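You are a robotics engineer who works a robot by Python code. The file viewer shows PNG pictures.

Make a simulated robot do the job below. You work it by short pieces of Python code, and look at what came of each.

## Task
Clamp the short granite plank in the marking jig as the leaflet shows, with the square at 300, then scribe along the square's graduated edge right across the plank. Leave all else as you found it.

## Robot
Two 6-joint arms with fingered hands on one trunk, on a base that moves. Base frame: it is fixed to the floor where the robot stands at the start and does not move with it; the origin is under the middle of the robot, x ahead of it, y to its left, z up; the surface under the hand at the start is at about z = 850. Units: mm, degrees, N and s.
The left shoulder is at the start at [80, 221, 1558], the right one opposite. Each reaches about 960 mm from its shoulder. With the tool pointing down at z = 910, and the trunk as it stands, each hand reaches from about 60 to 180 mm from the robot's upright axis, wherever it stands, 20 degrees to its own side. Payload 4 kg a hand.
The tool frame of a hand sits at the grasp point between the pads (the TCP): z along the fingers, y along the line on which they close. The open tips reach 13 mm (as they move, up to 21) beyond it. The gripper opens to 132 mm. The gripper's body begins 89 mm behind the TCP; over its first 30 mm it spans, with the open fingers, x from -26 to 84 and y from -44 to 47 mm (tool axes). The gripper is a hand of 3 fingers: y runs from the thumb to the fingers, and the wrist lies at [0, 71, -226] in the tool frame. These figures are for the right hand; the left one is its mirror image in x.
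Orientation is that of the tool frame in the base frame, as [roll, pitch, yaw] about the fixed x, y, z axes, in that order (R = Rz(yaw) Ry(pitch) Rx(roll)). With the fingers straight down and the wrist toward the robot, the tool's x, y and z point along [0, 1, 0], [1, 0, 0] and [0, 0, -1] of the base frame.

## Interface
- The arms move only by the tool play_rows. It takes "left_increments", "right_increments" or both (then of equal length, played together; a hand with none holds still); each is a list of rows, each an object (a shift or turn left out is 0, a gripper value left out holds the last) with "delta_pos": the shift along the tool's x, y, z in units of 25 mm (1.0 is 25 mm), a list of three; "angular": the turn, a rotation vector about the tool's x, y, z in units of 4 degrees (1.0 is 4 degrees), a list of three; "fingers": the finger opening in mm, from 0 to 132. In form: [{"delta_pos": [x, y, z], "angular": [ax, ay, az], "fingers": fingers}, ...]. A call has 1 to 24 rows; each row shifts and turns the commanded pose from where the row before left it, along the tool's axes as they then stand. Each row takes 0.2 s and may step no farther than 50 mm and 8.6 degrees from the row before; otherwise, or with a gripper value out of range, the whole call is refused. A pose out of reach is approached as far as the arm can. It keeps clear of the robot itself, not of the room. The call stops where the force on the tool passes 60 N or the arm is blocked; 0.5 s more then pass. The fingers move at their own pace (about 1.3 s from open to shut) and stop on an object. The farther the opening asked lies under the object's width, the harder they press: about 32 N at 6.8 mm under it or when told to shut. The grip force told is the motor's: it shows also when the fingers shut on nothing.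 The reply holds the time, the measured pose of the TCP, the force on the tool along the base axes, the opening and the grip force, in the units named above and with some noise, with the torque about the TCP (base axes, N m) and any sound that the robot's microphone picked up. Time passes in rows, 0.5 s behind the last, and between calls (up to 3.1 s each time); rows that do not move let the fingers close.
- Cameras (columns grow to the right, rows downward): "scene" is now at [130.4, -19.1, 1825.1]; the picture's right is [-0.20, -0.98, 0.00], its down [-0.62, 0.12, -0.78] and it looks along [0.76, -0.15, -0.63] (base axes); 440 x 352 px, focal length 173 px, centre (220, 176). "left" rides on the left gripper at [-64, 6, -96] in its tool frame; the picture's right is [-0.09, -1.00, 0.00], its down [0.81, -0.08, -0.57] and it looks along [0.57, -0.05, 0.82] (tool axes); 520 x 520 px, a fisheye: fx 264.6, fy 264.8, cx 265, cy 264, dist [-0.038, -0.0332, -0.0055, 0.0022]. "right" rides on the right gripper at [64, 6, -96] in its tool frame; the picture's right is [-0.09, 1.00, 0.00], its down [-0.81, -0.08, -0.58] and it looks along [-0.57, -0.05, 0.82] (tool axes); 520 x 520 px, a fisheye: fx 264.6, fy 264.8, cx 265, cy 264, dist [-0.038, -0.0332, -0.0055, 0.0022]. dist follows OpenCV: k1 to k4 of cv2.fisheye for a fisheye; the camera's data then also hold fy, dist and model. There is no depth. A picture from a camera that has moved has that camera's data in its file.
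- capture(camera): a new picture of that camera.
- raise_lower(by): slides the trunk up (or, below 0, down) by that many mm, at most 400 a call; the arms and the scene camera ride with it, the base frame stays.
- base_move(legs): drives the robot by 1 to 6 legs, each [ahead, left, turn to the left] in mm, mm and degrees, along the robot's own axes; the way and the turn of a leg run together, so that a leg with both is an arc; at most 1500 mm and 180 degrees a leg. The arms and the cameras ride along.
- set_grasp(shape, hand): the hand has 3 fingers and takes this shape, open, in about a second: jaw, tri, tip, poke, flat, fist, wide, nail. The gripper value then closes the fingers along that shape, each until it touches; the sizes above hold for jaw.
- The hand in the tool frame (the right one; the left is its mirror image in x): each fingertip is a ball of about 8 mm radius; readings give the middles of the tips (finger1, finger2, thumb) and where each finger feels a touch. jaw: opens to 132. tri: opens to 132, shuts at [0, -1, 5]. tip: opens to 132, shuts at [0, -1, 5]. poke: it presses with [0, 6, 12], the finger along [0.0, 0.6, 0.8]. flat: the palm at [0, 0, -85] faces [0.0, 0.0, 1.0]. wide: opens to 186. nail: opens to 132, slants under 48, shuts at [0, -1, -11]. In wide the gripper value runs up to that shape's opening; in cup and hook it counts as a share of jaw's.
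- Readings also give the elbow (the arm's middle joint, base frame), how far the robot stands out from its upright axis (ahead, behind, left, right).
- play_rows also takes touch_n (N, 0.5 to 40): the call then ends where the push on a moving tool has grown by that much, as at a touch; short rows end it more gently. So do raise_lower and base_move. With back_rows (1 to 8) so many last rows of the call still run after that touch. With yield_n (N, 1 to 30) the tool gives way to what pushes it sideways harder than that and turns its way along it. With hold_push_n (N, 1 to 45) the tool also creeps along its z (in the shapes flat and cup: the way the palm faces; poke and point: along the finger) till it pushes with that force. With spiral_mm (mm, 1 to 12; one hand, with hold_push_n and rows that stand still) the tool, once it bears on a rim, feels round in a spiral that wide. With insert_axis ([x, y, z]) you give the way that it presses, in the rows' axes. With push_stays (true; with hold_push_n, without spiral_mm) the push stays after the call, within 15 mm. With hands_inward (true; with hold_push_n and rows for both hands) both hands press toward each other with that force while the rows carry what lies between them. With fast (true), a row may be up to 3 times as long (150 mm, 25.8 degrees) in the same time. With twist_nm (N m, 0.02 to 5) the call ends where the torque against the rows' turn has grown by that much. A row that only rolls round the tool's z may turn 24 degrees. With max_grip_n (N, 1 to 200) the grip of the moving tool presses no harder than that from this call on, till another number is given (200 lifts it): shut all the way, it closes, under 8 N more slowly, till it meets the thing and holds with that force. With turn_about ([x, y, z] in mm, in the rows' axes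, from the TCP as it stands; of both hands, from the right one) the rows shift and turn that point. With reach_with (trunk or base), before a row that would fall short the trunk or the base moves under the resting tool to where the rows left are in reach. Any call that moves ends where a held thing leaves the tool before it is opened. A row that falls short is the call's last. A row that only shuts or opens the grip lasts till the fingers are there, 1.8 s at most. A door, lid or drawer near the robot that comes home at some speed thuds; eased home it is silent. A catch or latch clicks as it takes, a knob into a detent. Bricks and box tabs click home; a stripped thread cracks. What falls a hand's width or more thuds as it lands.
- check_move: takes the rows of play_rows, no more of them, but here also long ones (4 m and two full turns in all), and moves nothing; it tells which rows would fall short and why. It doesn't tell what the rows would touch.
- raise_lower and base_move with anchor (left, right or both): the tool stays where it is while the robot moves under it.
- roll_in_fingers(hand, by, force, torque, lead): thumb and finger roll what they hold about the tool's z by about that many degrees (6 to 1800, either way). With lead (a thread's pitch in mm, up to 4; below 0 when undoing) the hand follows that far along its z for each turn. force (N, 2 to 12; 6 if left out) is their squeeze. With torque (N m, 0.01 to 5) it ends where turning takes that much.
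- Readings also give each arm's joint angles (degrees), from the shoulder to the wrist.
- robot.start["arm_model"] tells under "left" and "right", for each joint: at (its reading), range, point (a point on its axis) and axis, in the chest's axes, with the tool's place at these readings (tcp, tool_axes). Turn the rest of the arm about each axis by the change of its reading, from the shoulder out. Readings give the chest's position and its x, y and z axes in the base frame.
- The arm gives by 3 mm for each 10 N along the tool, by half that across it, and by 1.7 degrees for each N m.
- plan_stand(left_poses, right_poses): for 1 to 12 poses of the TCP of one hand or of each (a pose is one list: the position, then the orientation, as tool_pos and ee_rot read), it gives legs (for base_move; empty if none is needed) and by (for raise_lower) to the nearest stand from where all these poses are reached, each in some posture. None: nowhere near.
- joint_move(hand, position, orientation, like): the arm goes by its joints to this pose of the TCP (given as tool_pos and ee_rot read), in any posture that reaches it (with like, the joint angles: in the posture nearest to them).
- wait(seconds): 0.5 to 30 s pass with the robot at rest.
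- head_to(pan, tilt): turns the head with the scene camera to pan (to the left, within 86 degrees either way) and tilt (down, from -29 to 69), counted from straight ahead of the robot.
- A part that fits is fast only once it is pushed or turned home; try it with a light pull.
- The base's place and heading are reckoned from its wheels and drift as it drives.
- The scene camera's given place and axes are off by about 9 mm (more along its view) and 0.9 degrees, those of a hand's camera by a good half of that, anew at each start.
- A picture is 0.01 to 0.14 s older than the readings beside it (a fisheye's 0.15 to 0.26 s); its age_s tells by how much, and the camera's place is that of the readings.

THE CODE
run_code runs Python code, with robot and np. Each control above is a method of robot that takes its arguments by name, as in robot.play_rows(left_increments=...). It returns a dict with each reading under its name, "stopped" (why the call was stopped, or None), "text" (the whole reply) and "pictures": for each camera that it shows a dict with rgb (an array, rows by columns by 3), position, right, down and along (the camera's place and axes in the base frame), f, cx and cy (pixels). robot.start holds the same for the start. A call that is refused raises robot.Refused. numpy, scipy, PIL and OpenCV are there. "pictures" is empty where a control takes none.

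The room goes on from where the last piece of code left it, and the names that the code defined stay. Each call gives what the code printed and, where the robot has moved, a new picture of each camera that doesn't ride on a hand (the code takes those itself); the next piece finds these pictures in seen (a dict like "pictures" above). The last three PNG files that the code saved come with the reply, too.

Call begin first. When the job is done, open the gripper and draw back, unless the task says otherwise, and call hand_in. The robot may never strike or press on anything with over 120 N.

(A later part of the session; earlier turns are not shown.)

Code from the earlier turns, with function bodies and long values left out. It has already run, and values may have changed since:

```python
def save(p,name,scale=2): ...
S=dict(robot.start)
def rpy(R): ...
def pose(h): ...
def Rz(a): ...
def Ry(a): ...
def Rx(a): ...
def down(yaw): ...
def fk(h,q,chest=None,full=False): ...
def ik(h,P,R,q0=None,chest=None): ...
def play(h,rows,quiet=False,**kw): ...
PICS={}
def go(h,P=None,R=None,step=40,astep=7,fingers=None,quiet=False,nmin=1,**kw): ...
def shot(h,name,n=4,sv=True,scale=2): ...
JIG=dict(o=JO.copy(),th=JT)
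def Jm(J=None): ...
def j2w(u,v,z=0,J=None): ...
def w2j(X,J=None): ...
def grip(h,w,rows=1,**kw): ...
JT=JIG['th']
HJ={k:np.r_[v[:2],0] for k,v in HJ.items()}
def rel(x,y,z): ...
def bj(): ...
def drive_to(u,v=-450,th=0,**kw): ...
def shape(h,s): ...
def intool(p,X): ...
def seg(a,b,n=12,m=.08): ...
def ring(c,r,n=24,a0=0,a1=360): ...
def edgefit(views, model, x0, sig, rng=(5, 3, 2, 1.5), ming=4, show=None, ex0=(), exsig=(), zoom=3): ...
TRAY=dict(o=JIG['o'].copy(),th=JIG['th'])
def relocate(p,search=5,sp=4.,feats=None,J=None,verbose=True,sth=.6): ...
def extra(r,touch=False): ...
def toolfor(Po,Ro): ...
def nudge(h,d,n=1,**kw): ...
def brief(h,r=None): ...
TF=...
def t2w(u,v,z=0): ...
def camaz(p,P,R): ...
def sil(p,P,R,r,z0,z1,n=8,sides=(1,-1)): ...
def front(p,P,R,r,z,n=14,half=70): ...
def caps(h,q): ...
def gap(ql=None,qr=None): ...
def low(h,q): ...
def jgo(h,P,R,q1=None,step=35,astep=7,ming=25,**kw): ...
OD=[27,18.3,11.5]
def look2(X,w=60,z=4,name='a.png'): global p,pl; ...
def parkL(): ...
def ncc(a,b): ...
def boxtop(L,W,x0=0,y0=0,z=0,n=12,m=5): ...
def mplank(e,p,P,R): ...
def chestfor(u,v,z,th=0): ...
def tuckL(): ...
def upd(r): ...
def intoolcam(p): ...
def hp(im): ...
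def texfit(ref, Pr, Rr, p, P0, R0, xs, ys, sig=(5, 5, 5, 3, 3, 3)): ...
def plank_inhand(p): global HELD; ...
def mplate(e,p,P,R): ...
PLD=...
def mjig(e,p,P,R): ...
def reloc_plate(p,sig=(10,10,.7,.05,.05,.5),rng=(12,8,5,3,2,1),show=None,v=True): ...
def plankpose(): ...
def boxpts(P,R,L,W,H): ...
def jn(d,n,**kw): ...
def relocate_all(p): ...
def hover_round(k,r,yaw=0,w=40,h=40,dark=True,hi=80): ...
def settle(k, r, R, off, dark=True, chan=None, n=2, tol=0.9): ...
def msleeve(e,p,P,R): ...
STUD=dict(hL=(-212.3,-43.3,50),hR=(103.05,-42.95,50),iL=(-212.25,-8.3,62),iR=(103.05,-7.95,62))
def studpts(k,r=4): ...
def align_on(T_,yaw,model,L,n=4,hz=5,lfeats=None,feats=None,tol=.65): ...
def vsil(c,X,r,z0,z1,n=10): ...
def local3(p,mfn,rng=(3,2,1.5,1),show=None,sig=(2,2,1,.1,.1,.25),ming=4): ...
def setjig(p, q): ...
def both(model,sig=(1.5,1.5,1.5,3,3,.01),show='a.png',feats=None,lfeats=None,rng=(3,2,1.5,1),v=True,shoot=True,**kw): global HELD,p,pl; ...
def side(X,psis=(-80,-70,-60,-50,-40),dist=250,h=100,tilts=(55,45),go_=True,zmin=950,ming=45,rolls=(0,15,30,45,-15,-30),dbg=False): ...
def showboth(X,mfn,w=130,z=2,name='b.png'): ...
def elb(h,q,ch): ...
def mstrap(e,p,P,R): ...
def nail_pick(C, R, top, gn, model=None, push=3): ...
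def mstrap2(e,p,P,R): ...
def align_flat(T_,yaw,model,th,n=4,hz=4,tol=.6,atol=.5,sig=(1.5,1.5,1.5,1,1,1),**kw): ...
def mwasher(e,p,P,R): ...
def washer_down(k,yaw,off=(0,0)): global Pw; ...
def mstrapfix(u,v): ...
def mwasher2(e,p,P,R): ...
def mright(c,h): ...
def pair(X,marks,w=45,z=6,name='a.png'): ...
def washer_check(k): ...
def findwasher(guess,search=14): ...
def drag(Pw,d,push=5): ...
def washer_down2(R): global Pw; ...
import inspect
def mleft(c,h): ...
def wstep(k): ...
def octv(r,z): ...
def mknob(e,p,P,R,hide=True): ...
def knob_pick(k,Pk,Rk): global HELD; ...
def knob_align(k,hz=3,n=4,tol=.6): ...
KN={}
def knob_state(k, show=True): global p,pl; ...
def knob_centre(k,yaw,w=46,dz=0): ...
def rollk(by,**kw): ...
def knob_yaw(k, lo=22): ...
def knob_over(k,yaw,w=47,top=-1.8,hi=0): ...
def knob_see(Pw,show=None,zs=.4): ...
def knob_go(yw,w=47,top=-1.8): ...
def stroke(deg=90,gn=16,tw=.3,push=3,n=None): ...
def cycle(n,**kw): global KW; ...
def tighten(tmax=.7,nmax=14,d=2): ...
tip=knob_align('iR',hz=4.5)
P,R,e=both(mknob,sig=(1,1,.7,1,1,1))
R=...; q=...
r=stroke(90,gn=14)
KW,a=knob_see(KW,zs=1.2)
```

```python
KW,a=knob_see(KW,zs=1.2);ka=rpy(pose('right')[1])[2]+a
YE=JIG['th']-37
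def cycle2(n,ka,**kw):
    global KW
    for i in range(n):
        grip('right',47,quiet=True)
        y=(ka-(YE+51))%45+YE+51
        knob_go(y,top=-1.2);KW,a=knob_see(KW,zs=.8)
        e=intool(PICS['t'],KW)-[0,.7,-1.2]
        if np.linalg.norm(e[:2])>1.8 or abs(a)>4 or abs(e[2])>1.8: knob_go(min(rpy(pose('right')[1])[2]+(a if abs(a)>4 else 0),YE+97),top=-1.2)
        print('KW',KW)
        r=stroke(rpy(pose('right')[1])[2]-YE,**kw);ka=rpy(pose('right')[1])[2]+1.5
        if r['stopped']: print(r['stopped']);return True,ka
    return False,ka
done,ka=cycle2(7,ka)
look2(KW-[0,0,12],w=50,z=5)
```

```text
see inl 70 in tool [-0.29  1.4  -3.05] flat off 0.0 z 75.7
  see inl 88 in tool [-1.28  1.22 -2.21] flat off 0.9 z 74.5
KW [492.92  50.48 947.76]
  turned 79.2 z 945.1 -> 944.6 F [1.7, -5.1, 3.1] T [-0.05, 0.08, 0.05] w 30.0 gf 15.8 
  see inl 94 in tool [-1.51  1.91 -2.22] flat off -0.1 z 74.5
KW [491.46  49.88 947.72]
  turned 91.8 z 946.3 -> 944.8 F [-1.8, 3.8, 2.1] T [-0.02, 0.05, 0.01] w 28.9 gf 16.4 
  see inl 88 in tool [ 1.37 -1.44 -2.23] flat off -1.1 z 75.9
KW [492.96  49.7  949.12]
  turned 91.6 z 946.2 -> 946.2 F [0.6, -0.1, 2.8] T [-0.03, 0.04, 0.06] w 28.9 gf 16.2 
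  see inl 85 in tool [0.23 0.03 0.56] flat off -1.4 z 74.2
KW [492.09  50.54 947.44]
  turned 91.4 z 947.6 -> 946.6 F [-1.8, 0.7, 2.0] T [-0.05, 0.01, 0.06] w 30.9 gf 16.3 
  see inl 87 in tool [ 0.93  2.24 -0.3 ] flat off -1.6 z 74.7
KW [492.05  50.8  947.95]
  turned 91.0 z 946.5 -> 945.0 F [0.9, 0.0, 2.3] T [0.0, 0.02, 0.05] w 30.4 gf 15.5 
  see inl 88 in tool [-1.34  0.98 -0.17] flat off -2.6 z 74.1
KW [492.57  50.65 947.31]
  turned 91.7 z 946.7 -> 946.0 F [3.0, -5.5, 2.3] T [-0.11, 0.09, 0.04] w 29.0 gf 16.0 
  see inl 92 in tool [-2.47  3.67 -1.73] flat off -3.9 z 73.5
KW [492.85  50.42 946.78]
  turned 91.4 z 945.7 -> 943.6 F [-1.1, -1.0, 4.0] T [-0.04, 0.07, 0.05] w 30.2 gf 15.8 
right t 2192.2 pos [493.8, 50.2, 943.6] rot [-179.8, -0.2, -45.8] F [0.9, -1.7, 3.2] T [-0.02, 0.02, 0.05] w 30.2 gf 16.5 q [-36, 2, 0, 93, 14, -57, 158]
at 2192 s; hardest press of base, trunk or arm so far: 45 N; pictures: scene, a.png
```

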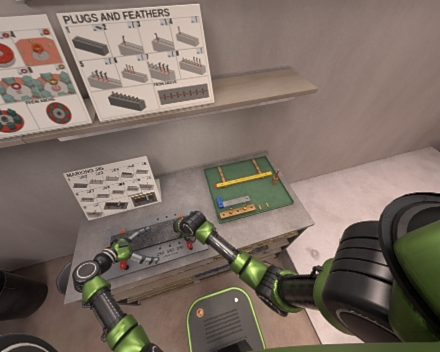

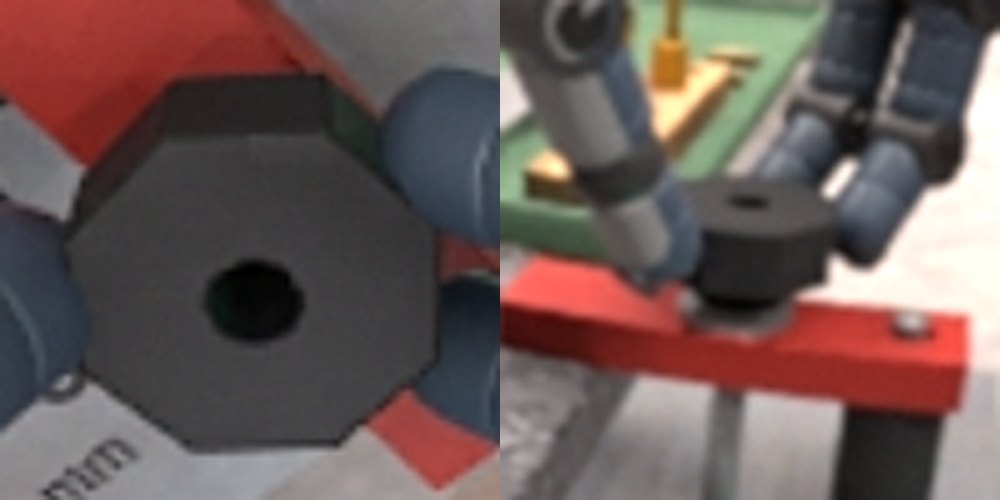

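```python
done,ka=cycle2(8,ka-3); print(done)
look2(KW-[0,0,12],w=50,z=5)
```

```text
see inl 86 in tool [-0.29  0.61 -2.01] flat off -1.2 z 72.7
KW [493.09  49.91 945.91]
  turned 88.6 z 944.1 -> 943.9 F [-0.6, -0.3, 3.8] T [-0.04, 0.04, 0.04] w 28.4 gf 16.0 
  see inl 90 in tool [-0.94  0.4  -0.46] flat off -2.5 z 72.0
KW [491.48  50.44 945.25]
  turned 91.6 z 944.6 -> 945.0 F [-0.9, -3.4, 2.6] T [-0.05, 0.09, 0.04] w 29.6 gf 16.1 
  see inl 86 in tool [ 1.85  1.5  -2.84] flat off -2.6 z 73.5
KW [492.61  49.99 946.75]
  turned 91.2 z 944.7 -> 943.9 F [0.3, -0.1, 3.0] T [-0.05, 0.05, 0.07] w 30.9 gf 16.1 
  see inl 84 in tool [0.73 0.51 0.54] flat off -3.8 z 72.2
KW [492.78  51.07 945.46]
  turned 91.1 z 945.6 -> 944.2 F [0.1, 2.3, 3.2] T [-0.02, -0.03, 0.08] w 29.2 gf 16.2 
  see inl 94 in tool [-2.7   1.93  0.28] flat off -3.8 z 71.8
KW [492.91  50.02 945.05]
  turned 91.3 z 943.0 -> 941.3 F [-2.6, 0.3, 4.3] T [-0.01, 0.04, 0.1] w 29.6 gf 16.0 
  see inl 83 in tool [-0.44  0.14 -1.38] flat off -2.9 z 71.2
KW [491.39  51.03 944.48]
   > stopped in row 16 (right hand): the torque grew by the amount asked; the commanded pose is now the measured one
  turned 84.5 z 942.7 -> 941.8 F [0.9, -3.1, 0.1] T [-0.04, 0.01, 0.1] w 28.7 gf 16.0 STOP
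stopped in row 16 (right hand): the torque grew by the amount asked; the commanded pose is now the measured one
True
right t 2267.2 pos [493.4, 51.0, 941.8] rot [179.9, 0.1, -38.6] F [1.4, -3.2, -0.2] T [-0.05, 0.06, 0.14] w 28.7 gf 16.9 q [-34, 2, 0, 92, 19, -59, 149]
at 2267 s; hardest press of base, trunk or arm so far: 45 N; pictures: scene, a.png
```

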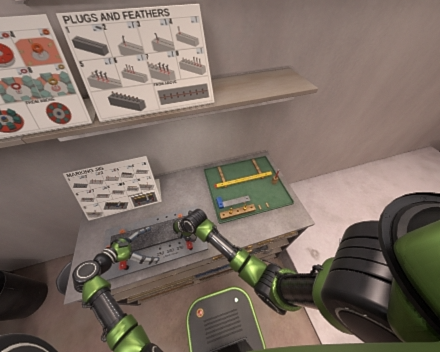

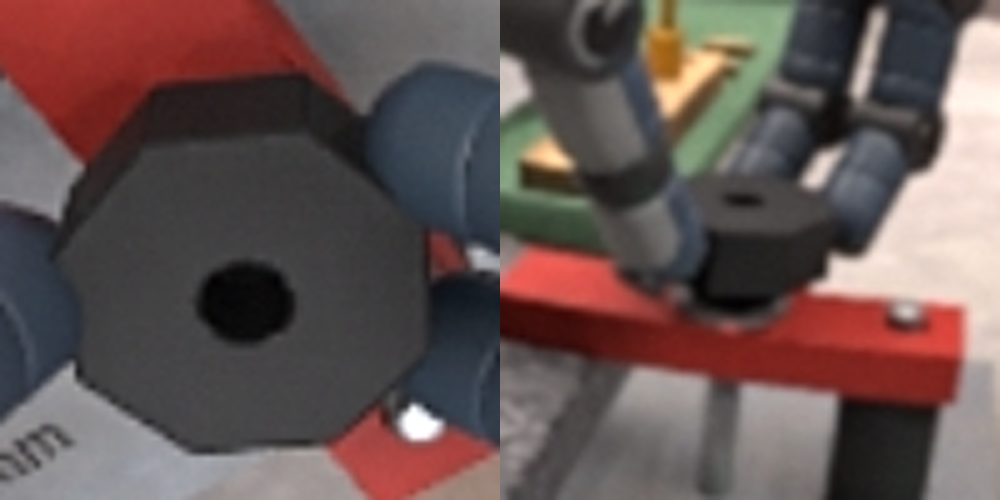

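```python
KW,a=knob_see(KW,zs=.8);ka=rpy(pose('right')[1])[2]+a
def final_tight(ka,tmax=.72,nmax=20,d=4):
    global KW
    grip('right',47,quiet=True)
    y=(ka-(YE+51))%45+YE+51;print('start',y-JIG['th'])
    knob_go(y,top=-1.2);KW,a=knob_see(KW,zs=.8);ka=rpy(pose('right')[1])[2]+a;knob_go(ka,top=-1.2)
    grip('right',0,max_grip_n=32,quiet=True)
    tighten(tmax,min(nmax,int((ka-YE)/d)),d)
    KW,a=knob_see(KW,'a.png',zs=.8);k2=rpy(pose('right')[1])[2]+a;print('knob turned',ka-k2)
    play('right',[{'angular':[0,0,-1]}],quiet=True);return k2
ka=final_tight(ka)
```

```text
see inl 71 in tool [-0.38  0.89 -2.31] flat off -0.4 z 70.7
start 14.68925864403736
  see inl 86 in tool [0.48 0.82 0.14] flat off 1.2 z 72.0
turn 3.5 F [1.4, -0.2, -0.3] T [-0.12, -0.01, 0.3] w 31.3 gf 31.6
turn 7.2 F [2.2, 1.9, -0.6] T [-0.1, 0.0, 0.3] w 31.3 gf 32.0
turn 11.4 F [1.9, 0.7, 0.3] T [-0.06, -0.03, 0.34] w 30.9 gf 32.6
turn 15.5 F [0.9, 0.8, -0.1] T [-0.07, 0.03, 0.38] w 30.9 gf 32.4
turn 19.3 F [1.1, 0.0, -2.0] T [-0.11, -0.01, 0.4] w 30.8 gf 32.0
turn 23.2 F [1.2, -0.6, -2.4] T [-0.07, 0.01, 0.4] w 30.8 gf 32.5
turn 27.3 F [0.2, 0.3, -3.2] T [-0.06, 0.0, 0.42] w 30.8 gf 31.4
turn 31.3 F [0.7, -0.6, -3.0] T [-0.04, -0.04, 0.38] w 30.8 gf 31.9
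turn 35.3 F [1.0, -0.6, -2.7] T [-0.08, 0.01, 0.42] w 30.8 gf 31.9
turn 39.0 F [-2.6, 1.1, -2.1] T [-0.05, 0.0, 0.41] w 30.7 gf 32.4
turn 43.2 F [-4.2, -0.2, -2.7] T [-0.08, 0.03, 0.45] w 30.7 gf 32.9
turn 47.0 F [-3.7, -0.5, -1.1] T [-0.09, 0.04, 0.46] w 30.7 gf 31.6
turn 51.0 F [-4.6, -1.9, -2.8] T [-0.06, 0.08, 0.47] w 30.5 gf 32.7
  see inl 68 in tool [-0.41  0.98 -2.25] flat off 3.3 z 71.9
knob turned 47.97874677285341
at 2294 s; hardest press of base, trunk or arm so far: 45 N; pictures: scene, a.png
```

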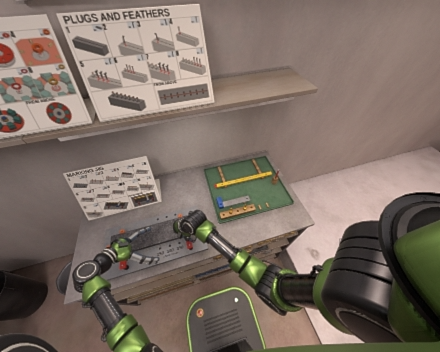

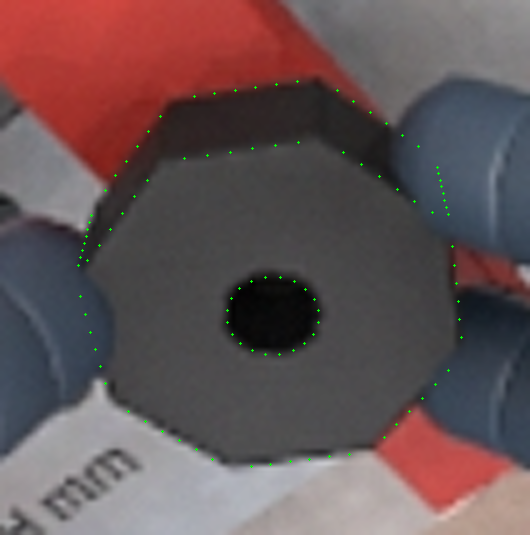

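```python
ka=final_tight(ka,.75,16,3)
```

```text
start 58.09782316395354
  see inl 88 in tool [1.98 1.23 2.8 ] flat off 0.5 z 71.9
turn 2.7 F [-2.6, 1.4, 0.1] T [-0.06, -0.06, 0.3] w 30.4 gf 31.8
turn 5.5 F [-3.1, 1.0, 0.6] T [-0.01, -0.04, 0.46] w 30.4 gf 32.1
turn 8.1 F [-3.6, 1.8, -0.5] T [-0.02, -0.08, 0.5] w 30.5 gf 31.8
turn 11.0 F [1.6, 3.0, 0.0] T [-0.06, -0.08, 0.5] w 30.4 gf 31.9
turn 14.1 F [1.8, 3.0, 0.3] T [-0.04, -0.05, 0.53] w 30.4 gf 31.4
turn 17.1 F [-0.4, 4.0, -1.5] T [-0.03, -0.03, 0.55] w 30.5 gf 32.0
turn 19.9 F [-0.9, 3.9, -0.3] T [-0.02, 0.0, 0.56] w 30.5 gf 31.7
turn 23.0 F [0.7, 1.9, -1.0] T [-0.02, -0.03, 0.63] w 30.4 gf 32.2
turn 26.0 F [0.2, 3.3, 0.6] T [0.03, -0.02, 0.62] w 30.5 gf 31.4
turn 28.9 F [2.3, 1.6, 0.6] T [0.0, 0.0, 0.62] w 30.5 gf 32.1
turn 32.0 F [1.7, 2.3, -0.1] T [-0.01, -0.05, 0.61] w 30.5 gf 32.7
turn 34.9 F [3.2, -0.2, -0.1] T [0.0, -0.04, 0.74] w 30.7 gf 32.2
turn 37.8 F [0.0, 0.5, -0.7] T [0.01, -0.02, 0.79] w 30.7 gf 32.1
  see inl 75 in tool [-1.48  1.52 -2.32] flat off 11.3 z 71.9
knob turned 26.339282722920764
at 2321 s; hardest press of base, trunk or arm so far: 45 N; pictures: scene, a.png
```

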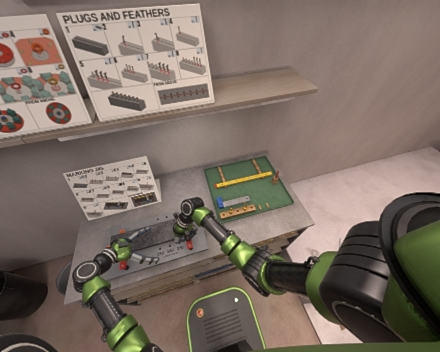

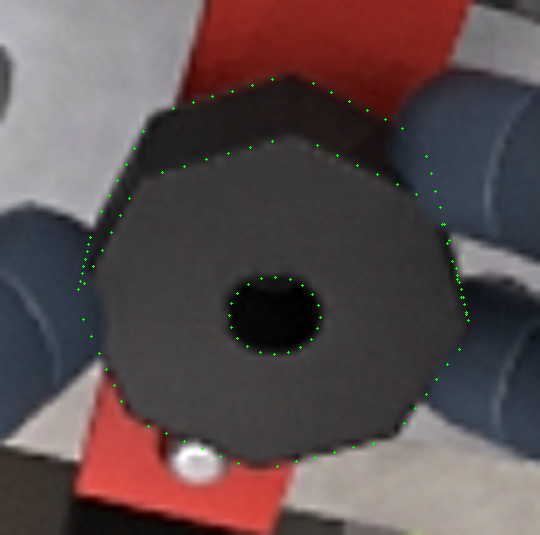

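```python
ka=final_tight(ka,.75,10,2.5)
play('right',[{'angular':[0,0,-1.5]}],quiet=True,turn_about=[0,.7,0]);grip('right',52,quiet=True)
nudge('right',[0,0,40],5,touch_n=5,quiet=True);go('right',R=down(JT),astep=5,quiet=True)
p=shot('right','t',n=2,sv=False);reloc_plate(p)
KN['iR']=(np.array([103,-8,71.]),0);knob_state('iR')
```

```text
start 32.44163831397439
  see inl 86 in tool [ 1.73  1.03 -1.2 ] flat off 0.8 z 70.5
turn 2.0 F [-0.3, 2.3, -0.2] T [-0.02, -0.08, 0.26] w 30.8 gf 31.9
turn 4.2 F [-2.5, 2.5, 0.3] T [-0.04, -0.03, 0.43] w 30.8 gf 32.2
turn 6.7 F [-1.9, 2.0, -0.5] T [-0.08, -0.09, 0.56] w 30.7 gf 31.6
turn 9.7 F [-3.2, 1.8, 0.1] T [-0.02, -0.03, 0.46] w 30.9 gf 32.4
turn 11.8 F [-5.5, 2.8, 0.0] T [-0.04, -0.06, 0.52] w 30.5 gf 31.8
turn 14.4 F [-5.8, 2.3, 0.1] T [-0.04, -0.04, 0.65] w 30.4 gf 32.1
turn 16.2 F [-8.1, -0.3, -0.8] T [0.0, -0.01, 0.73] w 30.4 gf 31.9
turn 18.6 F [-7.6, 3.1, -0.7] T [-0.06, -0.03, 0.81] w 30.4 gf 32.0
  see inl 75 in tool [ 2.66  1.01 -2.36] flat off 17.7 z 71.9
knob turned 0.5341874096168588
fit n 96 inl 87 x [ 0.35 -1.28  0.15 -0.02  0.04  0.21] sd [0.06 0.07 0.11 0.05 0.06 0.04]
knob [103.28  -8.26  70.61] ang 34.8 axis [ 1.46 -1.02] fit n 158 inl 117 in tool [-0.93 -0.99 40.53]
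at 2348 s; hardest press of base, trunk or arm so far: 45 N; pictures: scene, a.png, b.png
```

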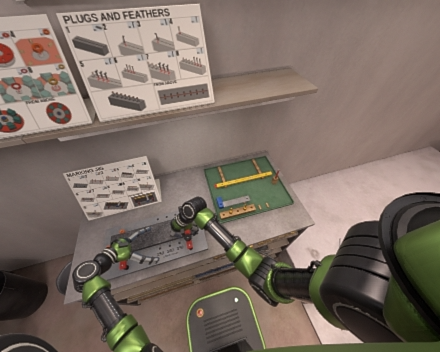

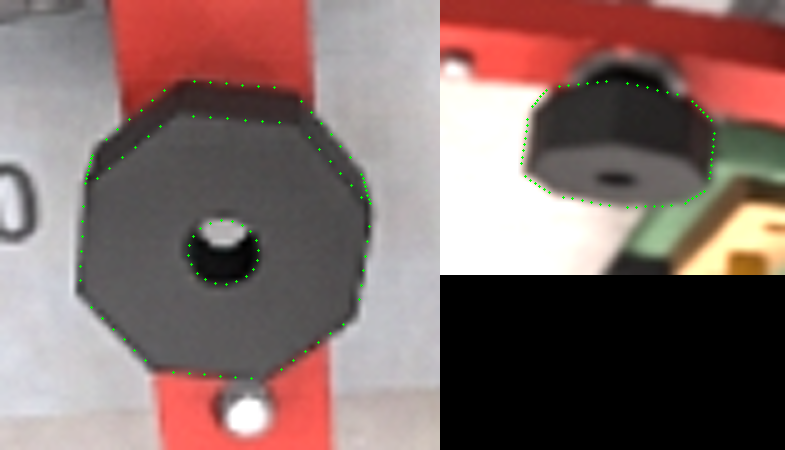

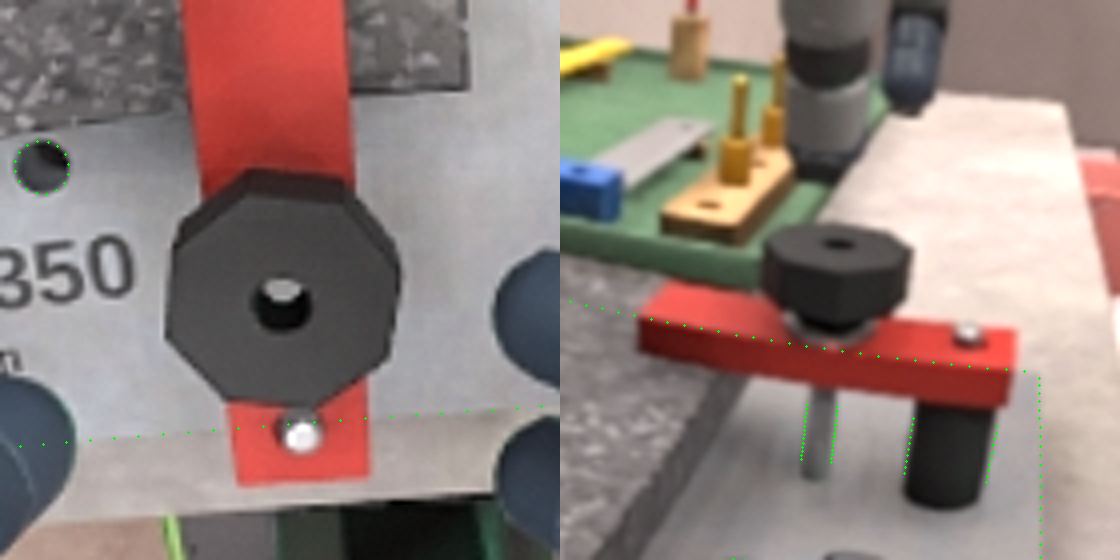

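```python
print(OD,HJ.keys());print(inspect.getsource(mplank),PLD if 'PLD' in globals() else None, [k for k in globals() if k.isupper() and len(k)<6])
grip('right',70,max_grip_n=200,quiet=True)
go('right',j2w(60,105,100),down(JT),step=20,quiet=True)
MF=None
side(j2w(78,139,30),psis=(-90,-100,-80,-70),h=110,dist=270,zmin=968)
p=shot('right','t',n=4,sv=True);pl=shot('left','tl',n=5,sv=False);save(pl,'l.png')
```

```text
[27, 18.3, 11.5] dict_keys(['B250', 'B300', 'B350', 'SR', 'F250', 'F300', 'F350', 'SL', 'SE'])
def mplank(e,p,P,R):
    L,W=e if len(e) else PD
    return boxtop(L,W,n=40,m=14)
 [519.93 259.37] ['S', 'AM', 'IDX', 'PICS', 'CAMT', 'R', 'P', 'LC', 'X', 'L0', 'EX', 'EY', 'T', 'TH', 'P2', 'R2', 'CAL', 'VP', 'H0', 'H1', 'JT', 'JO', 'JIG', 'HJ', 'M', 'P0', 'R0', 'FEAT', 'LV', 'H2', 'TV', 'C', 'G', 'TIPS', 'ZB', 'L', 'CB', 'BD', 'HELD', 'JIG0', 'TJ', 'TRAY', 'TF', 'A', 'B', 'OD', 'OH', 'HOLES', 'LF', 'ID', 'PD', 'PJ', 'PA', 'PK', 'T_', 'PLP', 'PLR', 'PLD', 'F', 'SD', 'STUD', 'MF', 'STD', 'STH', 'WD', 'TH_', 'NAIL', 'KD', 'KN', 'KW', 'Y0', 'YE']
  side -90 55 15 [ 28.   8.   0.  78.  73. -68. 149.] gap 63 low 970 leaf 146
at 2358 s; hardest press of base, trunk or arm so far: 45 N; pictures: scene, t.png, l.png
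```

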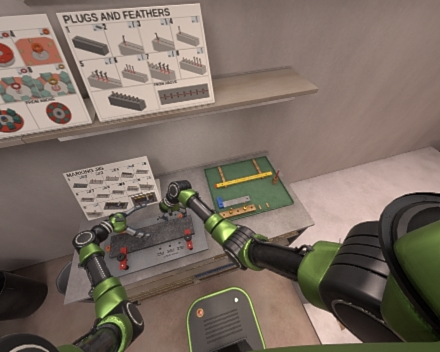

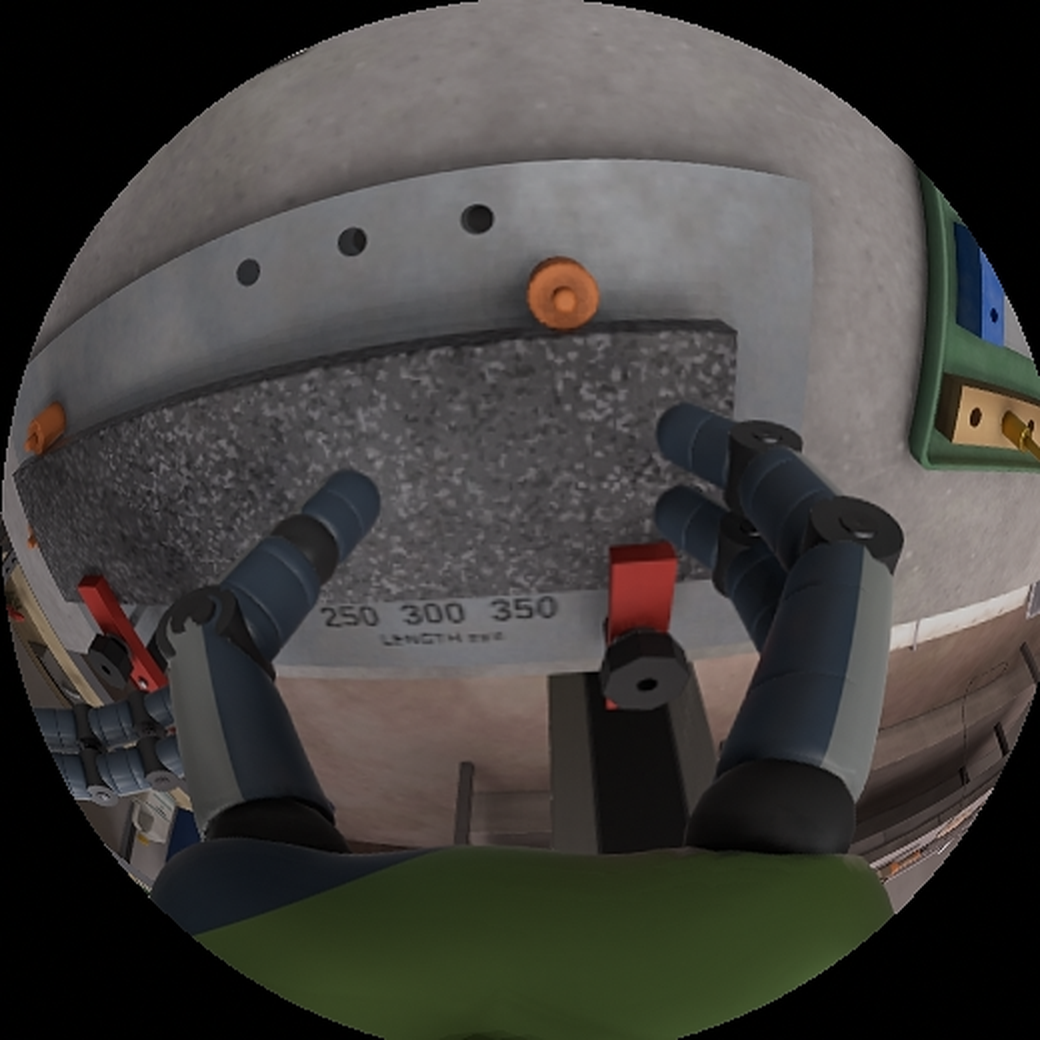

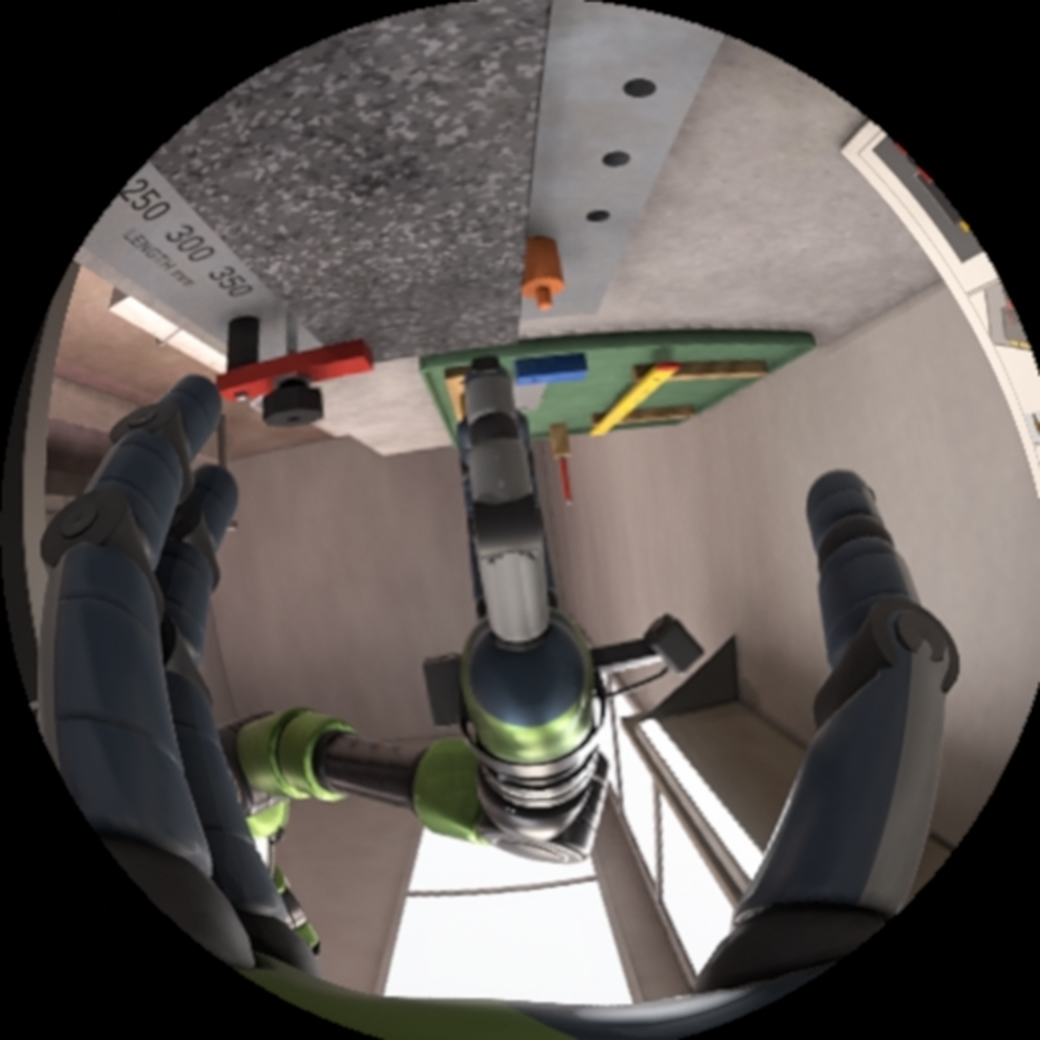

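```python
def mback(c,h):
    o=[seg((-300,189.9,0),(188.1,189.9,0),60,.02),seg((188.1,135,0),(188.1,189,0),10,.02)]+[ring(HJ[k],6.15,16) for k in ('B250','B300','B350')]
    if h=='right': o.append(seg((188.1,60,0),(188.1,135,0),10,.02))
    return np.vstack(o)
a=local3(p,mback,rng=(5,3,2,1));b=local3(pl,mback,rng=(5,3,2,1));print(a['nfeat'],b['nfeat'])
def mstop(e,p,P,R):
    hb,hp,rt=e   # origin: foot on the plate
    az,d=camaz(p,P,R)
    if p['hand']=='right': return np.vstack([ring((0,0,hb),11.9,24,az+75,az+285),ring((0,0,hp),3.8,12,az+90,az+270),sil(p,P,R,12,3,hb-2,4),front(p,P,R,12,0.5,10,50)])
    return np.vstack([sil(p,P,R,12,2,hb-1,10),sil(p,P,R,4,hb+5,hp-1.5,6),front(p,P,R,11.8,0.3,10,60),front(p,P,R,11.8,hb,10,60),ring((0,0,hb),11.8,5,az+105,az+150),ring((0,0,hb),11.8,5,az+215,az+255),ring((0,0,hp),rt,6,az+130,az+240)])
P,R,e=edgefit([a,b],mstop,(np.array([78.1,137.8,0]),np.eye(3)),[1,1,.1,3,3,.01],ex0=(27,38,3.4),exsig=(2,2,.3),show='a.png',zoom=9,ming=3,rng=(3,2,1));print(P,R[:2,2]*57.3,e,'pin top',P+R[:,2]*e[1])
def mplk(e,p,P,R):
    z,vb,ur,vf=e
    o=[seg((-120,vb,z),(55,vb,z),20),seg((ur,vb,z),(ur,70,z),12),seg((100,vb,z),(ur,vb,z),6)]
    if p['hand']=='left': o+=[seg((-60,vf,z),(80,vf,z),20)]
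    else: o+=[seg((-100,vf,z),(70,vf,z),20)]
    return np.vstack(o)
P,R,e=edgefit([a,b],mplk,(np.zeros(3),np.eye(3)),[.01]*5+[.3],ex0=(35,126.3,137,17),exsig=(2,2,2,2),show='b.png',zoom=2,ming=3,rng=(3,2,1));print(e)
```

```text
105 inl 104 80 inl 73
fit n 112 inl 84 x [ 0.63 -0.2   0.08 -0.54  0.14  0.   27.4  35.54  3.52] sd [0.13 0.08 0.12 0.18 0.3  0.01 0.17 0.24 0.31]
[ 78.73 137.6    0.08] [0.14 0.54] [27.4  35.54  3.52] pin top [ 78.81 137.94  35.62]
fit n 102 inl 74 x [  0.    -0.     0.     0.     0.    -0.04  36.58 125.12 137.2   15.78] sd [0.01 0.01 0.01 0.01 0.01 0.03 0.13 0.05 0.11 0.13]
[ 36.58 125.12 137.2   15.78]
at 2358 s; hardest press of base, trunk or arm so far: 45 N; pictures: a.png, b.png
```

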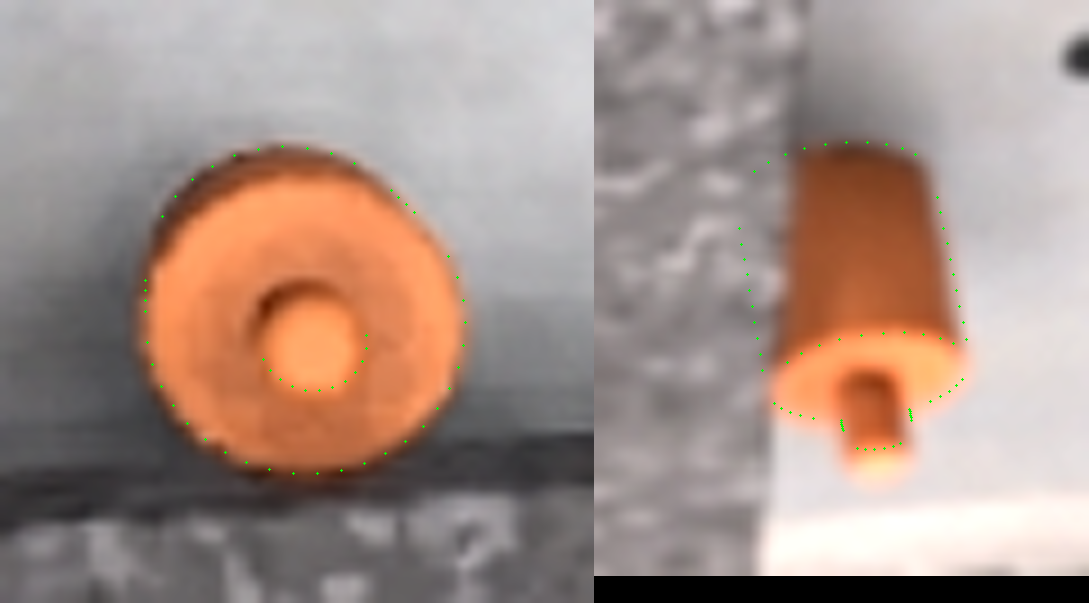

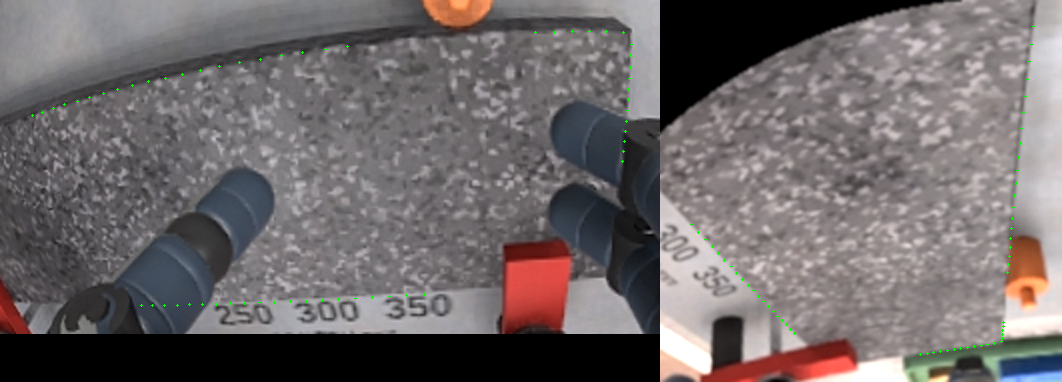

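```python
def best_ik(h,P,R,ch,seeds=([0,30,0,70,20,-70,150],[20,30,0,70,-20,-70,-150],[-20,30,0,70,0,-70,170],[10,30,0,70,-10,-70,-170],[0,30,0,70,40,-80,90])):
    o=[]
    for s in seeds:
        q,e=ik(h,P,R,s,ch)
        if e<.5 and not any(np.abs(q-a).max()<2 for a in o): o.append(q)
    return [np.round(q).astype(int).tolist() for q in o]
print('pick')
for zc in (1330,1400):
  for uu in (60,120,180,400):
    print(zc,uu,best_ik('right',t2w(516,288,5),down(JT-91),chestfor(uu,-415,zc)))
print('place')
for zc in (1440,1520):
  for uu in (-390,-300,-230,-160,-100,-40):
    print(zc,uu,best_ik('right',j2w(-83,137.5,35),down(JT-90),chestfor(uu,-440,zc)))
```

```text
pick
1330 60 [[22, 38, 0, 66, 16, -67, 156]]
1330 120 [[17, 34, 0, 72, 12, -68, 162]]
1330 180 [[11, 32, 0, 77, 8, -69, 169]]
1330 400 [[-11, 31, 0, 77, -8, -69, -169]]
1400 60 [[22, 38, 0, 55, 17, -56, 152]]
1400 120 [[17, 33, 0, 62, 13, -58, 160]]
1400 180 [[11, 30, 0, 67, 9, -58, 167]]
1400 400 [[-11, 30, 0, 68, -8, -59, -167]]
place
1440 -390 [[11, 9, 0, 97, 8, -67, 168]]
1440 -300 []
1440 -230 [[-10, 9, 0, 97, -6, -67, -170]]
1440 -160 [[-19, 12, 0, 94, -12, -67, -161]]
1440 -100 [[-26, 15, 0, 89, -17, -68, -154]]
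1440 -40 [[-32, 19, 0, 83, -21, -68, -147]]
1520 -390 [[11, 9, 0, 84, 9, -54, 165]]
1520 -300 []
1520 -230 [[-10, 8, 0, 84, -7, -53, -168]]
1520 -160 [[-19, 11, 0, 81, -14, -54, -157]]
1520 -100 [[-26, 15, 0, 76, -19, -55, -149]]
1520 -40 [[-32, 20, 0, 69, -24, -55, -141]]
at 2358 s; hardest press of base, trunk or arm so far: 45 N; pictures: none, as the robot has not moved
```

```python
PINR=np.array([78.8,137.9,38.9])
parkL()
jgo('right',rel(530,-180,1030),down(JT)@Ry(20),quiet=True)
r=upd(robot.raise_lower(by=float(1400-S['chest position'][2]),anchor='both'));extra(r);print(r['stopped'],S['chest position']);brief('left');brief('right')
drive_to(398,-445)
shape('right','nail');grip('right',36,quiet=True)
jgo('right',t2w(516,200,140),down(JT)@Ry(25),quiet=True)
p=shot('right','ru0',n=3);relocate(p,12,10,TF,TRAY,verbose=False);relocate(p,3,3,TF,TRAY);print(bj())
```

```text
park low 954 leaf 150
None [48.3, 56.1, 1399.2]
left t 2367.2 pos [593.7, 516.1, 1117.8] rot [-179.9, 50.0, -154.1] F [0.2, 0.1, -1.0] T [0.0, 0.0, 0.01] w 131.6 gf 0.0 q [54, 8, 0, 130, 54, -98, 80] 
right t 2367.2 pos [537.9, -201.0, 1032.9] rot [-179.6, -20.0, -8.5] F [-0.2, 0.6, -0.3] T [0.0, 0.01, -0.01] w 69.6 gf 0.1 q [5, 9, 0, 125, 46, -110, 103] 
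base [  19.6 -168.2   -9.2] stop None
reloc ['ruleL', 'ruleR', 'sqS', 'sqB'] [ 0.    0.   -0.01  0.  ] rms 0.12 {'o': array([513.34, 149.04, 873.76]), 'th': np.float64(-8.546381348245411)}
(array([ 389.43, -442.11]), np.float64(-0.6356521302223648))
at 2375 s; hardest press of base, trunk or arm so far: 45 N; pictures: scene, ru0.png
```

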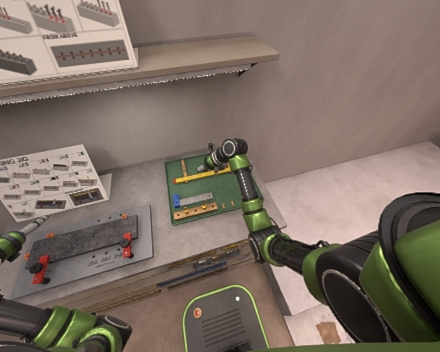

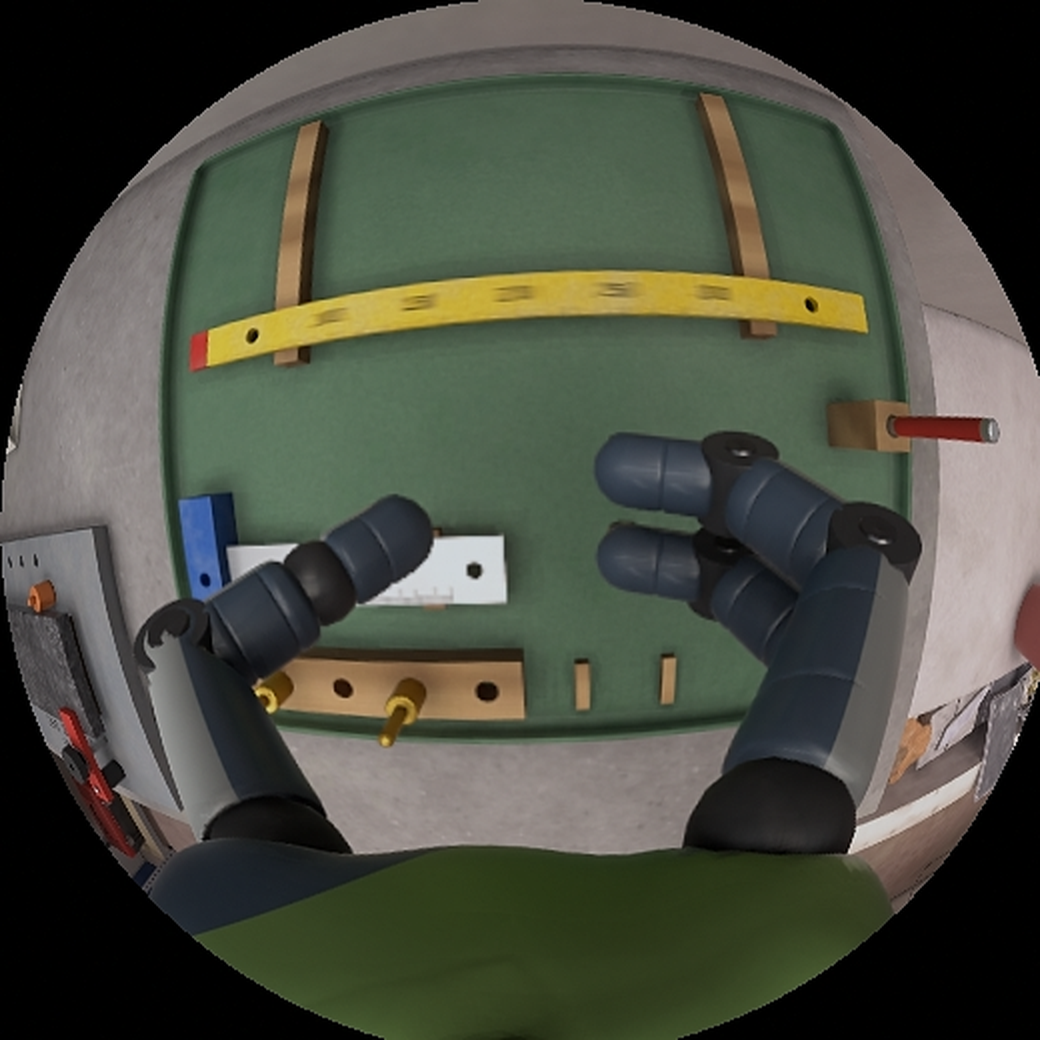

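```python
RD=(400.,22.,-149.5,160.5,0.)
def mrule(e,p,P,R):
    L,W,xl,xr,yh=e if len(e) else RD
    return np.vstack([boxtop(L,W,n=70,m=5),ring((xl,yh,0),4.3,14),ring((xr,yh,0),4.3,14)])
Pr,Rr,e=edgefit([p],mrule,(t2w(516,288.3,7.7),Jm(TRAY)@Rz(-1.2)),[3,2,.3,.01,.1,1],ex0=RD,exsig=(4,2,4,4,1),show='a.png',rng=(4,3,2,1));print(w2j(Pr,TRAY),rpy(Jm(TRAY).T@Rr),e)
drive_to(402,-415);print(bj())
Rg=down(rpy(Rr)[2]);q1,er=ik('right',Pr+[0,0,150],Rg,[-11,30,0,68,-8,-59,-167]);print(q1,er,ik('right',Pr,Rg,q1))
q0=np.array(S['right_joint angles'])
for t in np.linspace(0,1,9):
    q=q0+(q1-q0)*t;P_,R_=fk('right',q);print(np.round(w2j(P_,TRAY)),round(low('right',q)),'top',round(max(max(a[2],b[2])+r for a,b,r in caps('right',q) if max(a[0],b[0])>640)))
```

```text
fit n 178 inl 176 x [   0.78   -0.22   -0.05   -0.      0.01    0.01  400.31   23.51 -150.38  160.13    0.11] sd [0.3  0.09 0.3  0.01 0.1  0.03 0.56 0.06 0.3  0.3  0.12]
[516.78 288.07   7.65] [-0.    0.01 -1.19] [ 400.31   23.51 -150.38  160.13    0.11]
base [  41.7 -185.6   -9.3] stop None
(array([ 402.84, -417.64]), np.float64(-0.7356521302223662))
[ -11.43   36.53    0.     82.81   -7.59  -80.16 -169.55] 7.051353885434586e-12 (array([ -11.45,   31.08,    0.  ,   66.47,   -8.79,  -58.59, -166.23]), np.float64(3.279751474640663e-12))
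[529. 221. 142.] 989 top 1192
[528. 283. 173.] 1024 top 1203
[506. 324. 210.] 1013 top 1221
[469. 339. 236.] 1020 top 1224
[432. 332. 240.] 1028 top 1290
[411. 312. 221.] 1036 top 1295
[420. 291. 190.] 1038 top 1300
[459. 281. 163.] 1014 top 1306
[517. 288. 158.] 1004 top 1312
at 2377 s; hardest press of base, trunk or arm so far: 45 N; pictures: scene, a.png
```

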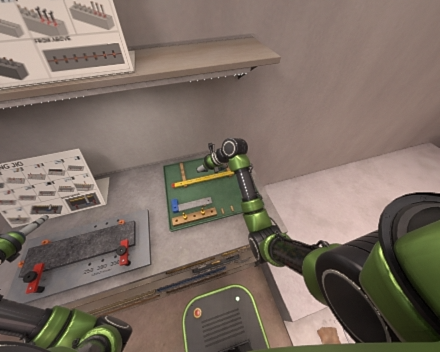

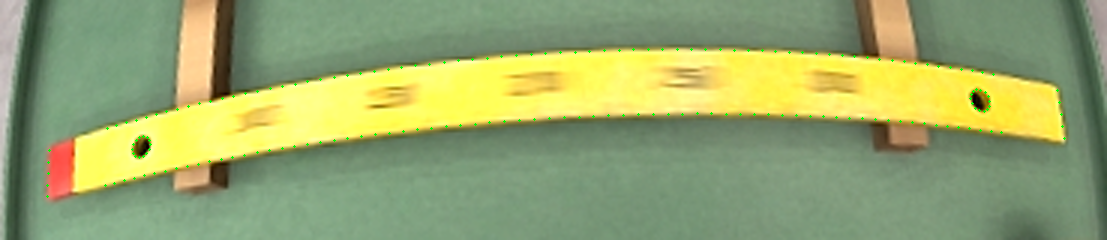

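```python
RD=(400.,23.5,-150.2,160.0,0.)
q1,er=ik('right',Pr+[0,0,135],Rg,q1);jgo('right',Pr+[0,0,135],Rg,q1,step=35,astep=8)
go('right',Pr+[0,0,40],Rg,step=15)
p=shot('right','ru1',n=3)
Pr,Rr,e=edgefit([p],mrule,(Pr,Rr),[3,3,.5,.01,.2,.7],show='a.png',rng=(6,4,3,2,1),zoom=2);print(intool(p,Pr),rpy(p['tool'][1]),rpy(Rr))
```

```text
right t 2385.4 pos [721.6, -404.8, 1016.0] rot [179.8, 0.0, -99.9] F [0.4, -0.3, -0.5] T [0.01, -0.01, 0.0] w 35.4 gf 0.0 q [-12, 35, 0, 83, -8, -79, -169] 
right t 2387.2 pos [722.3, -403.6, 921.5] rot [-179.9, 0.2, -99.8] F [0.0, 0.5, 1.4] T [-0.02, 0.07, -0.01] w 35.4 gf 0.1 q [-12, 31, 0, 74, -8, -66, -167] 
fit n 146 inl 146 x [-2.27  0.18 -3.43 -0.    0.36  0.07] sd [0.63 0.02 0.22 0.01 0.12 0.01]
[-0.81  0.57 43.53] [-179.83    0.3   -99.7 ] [  0.     0.37 -99.67]
at 2389 s; hardest press of base, trunk or arm so far: 45 N; pictures: scene, ru1.png, a.png
```

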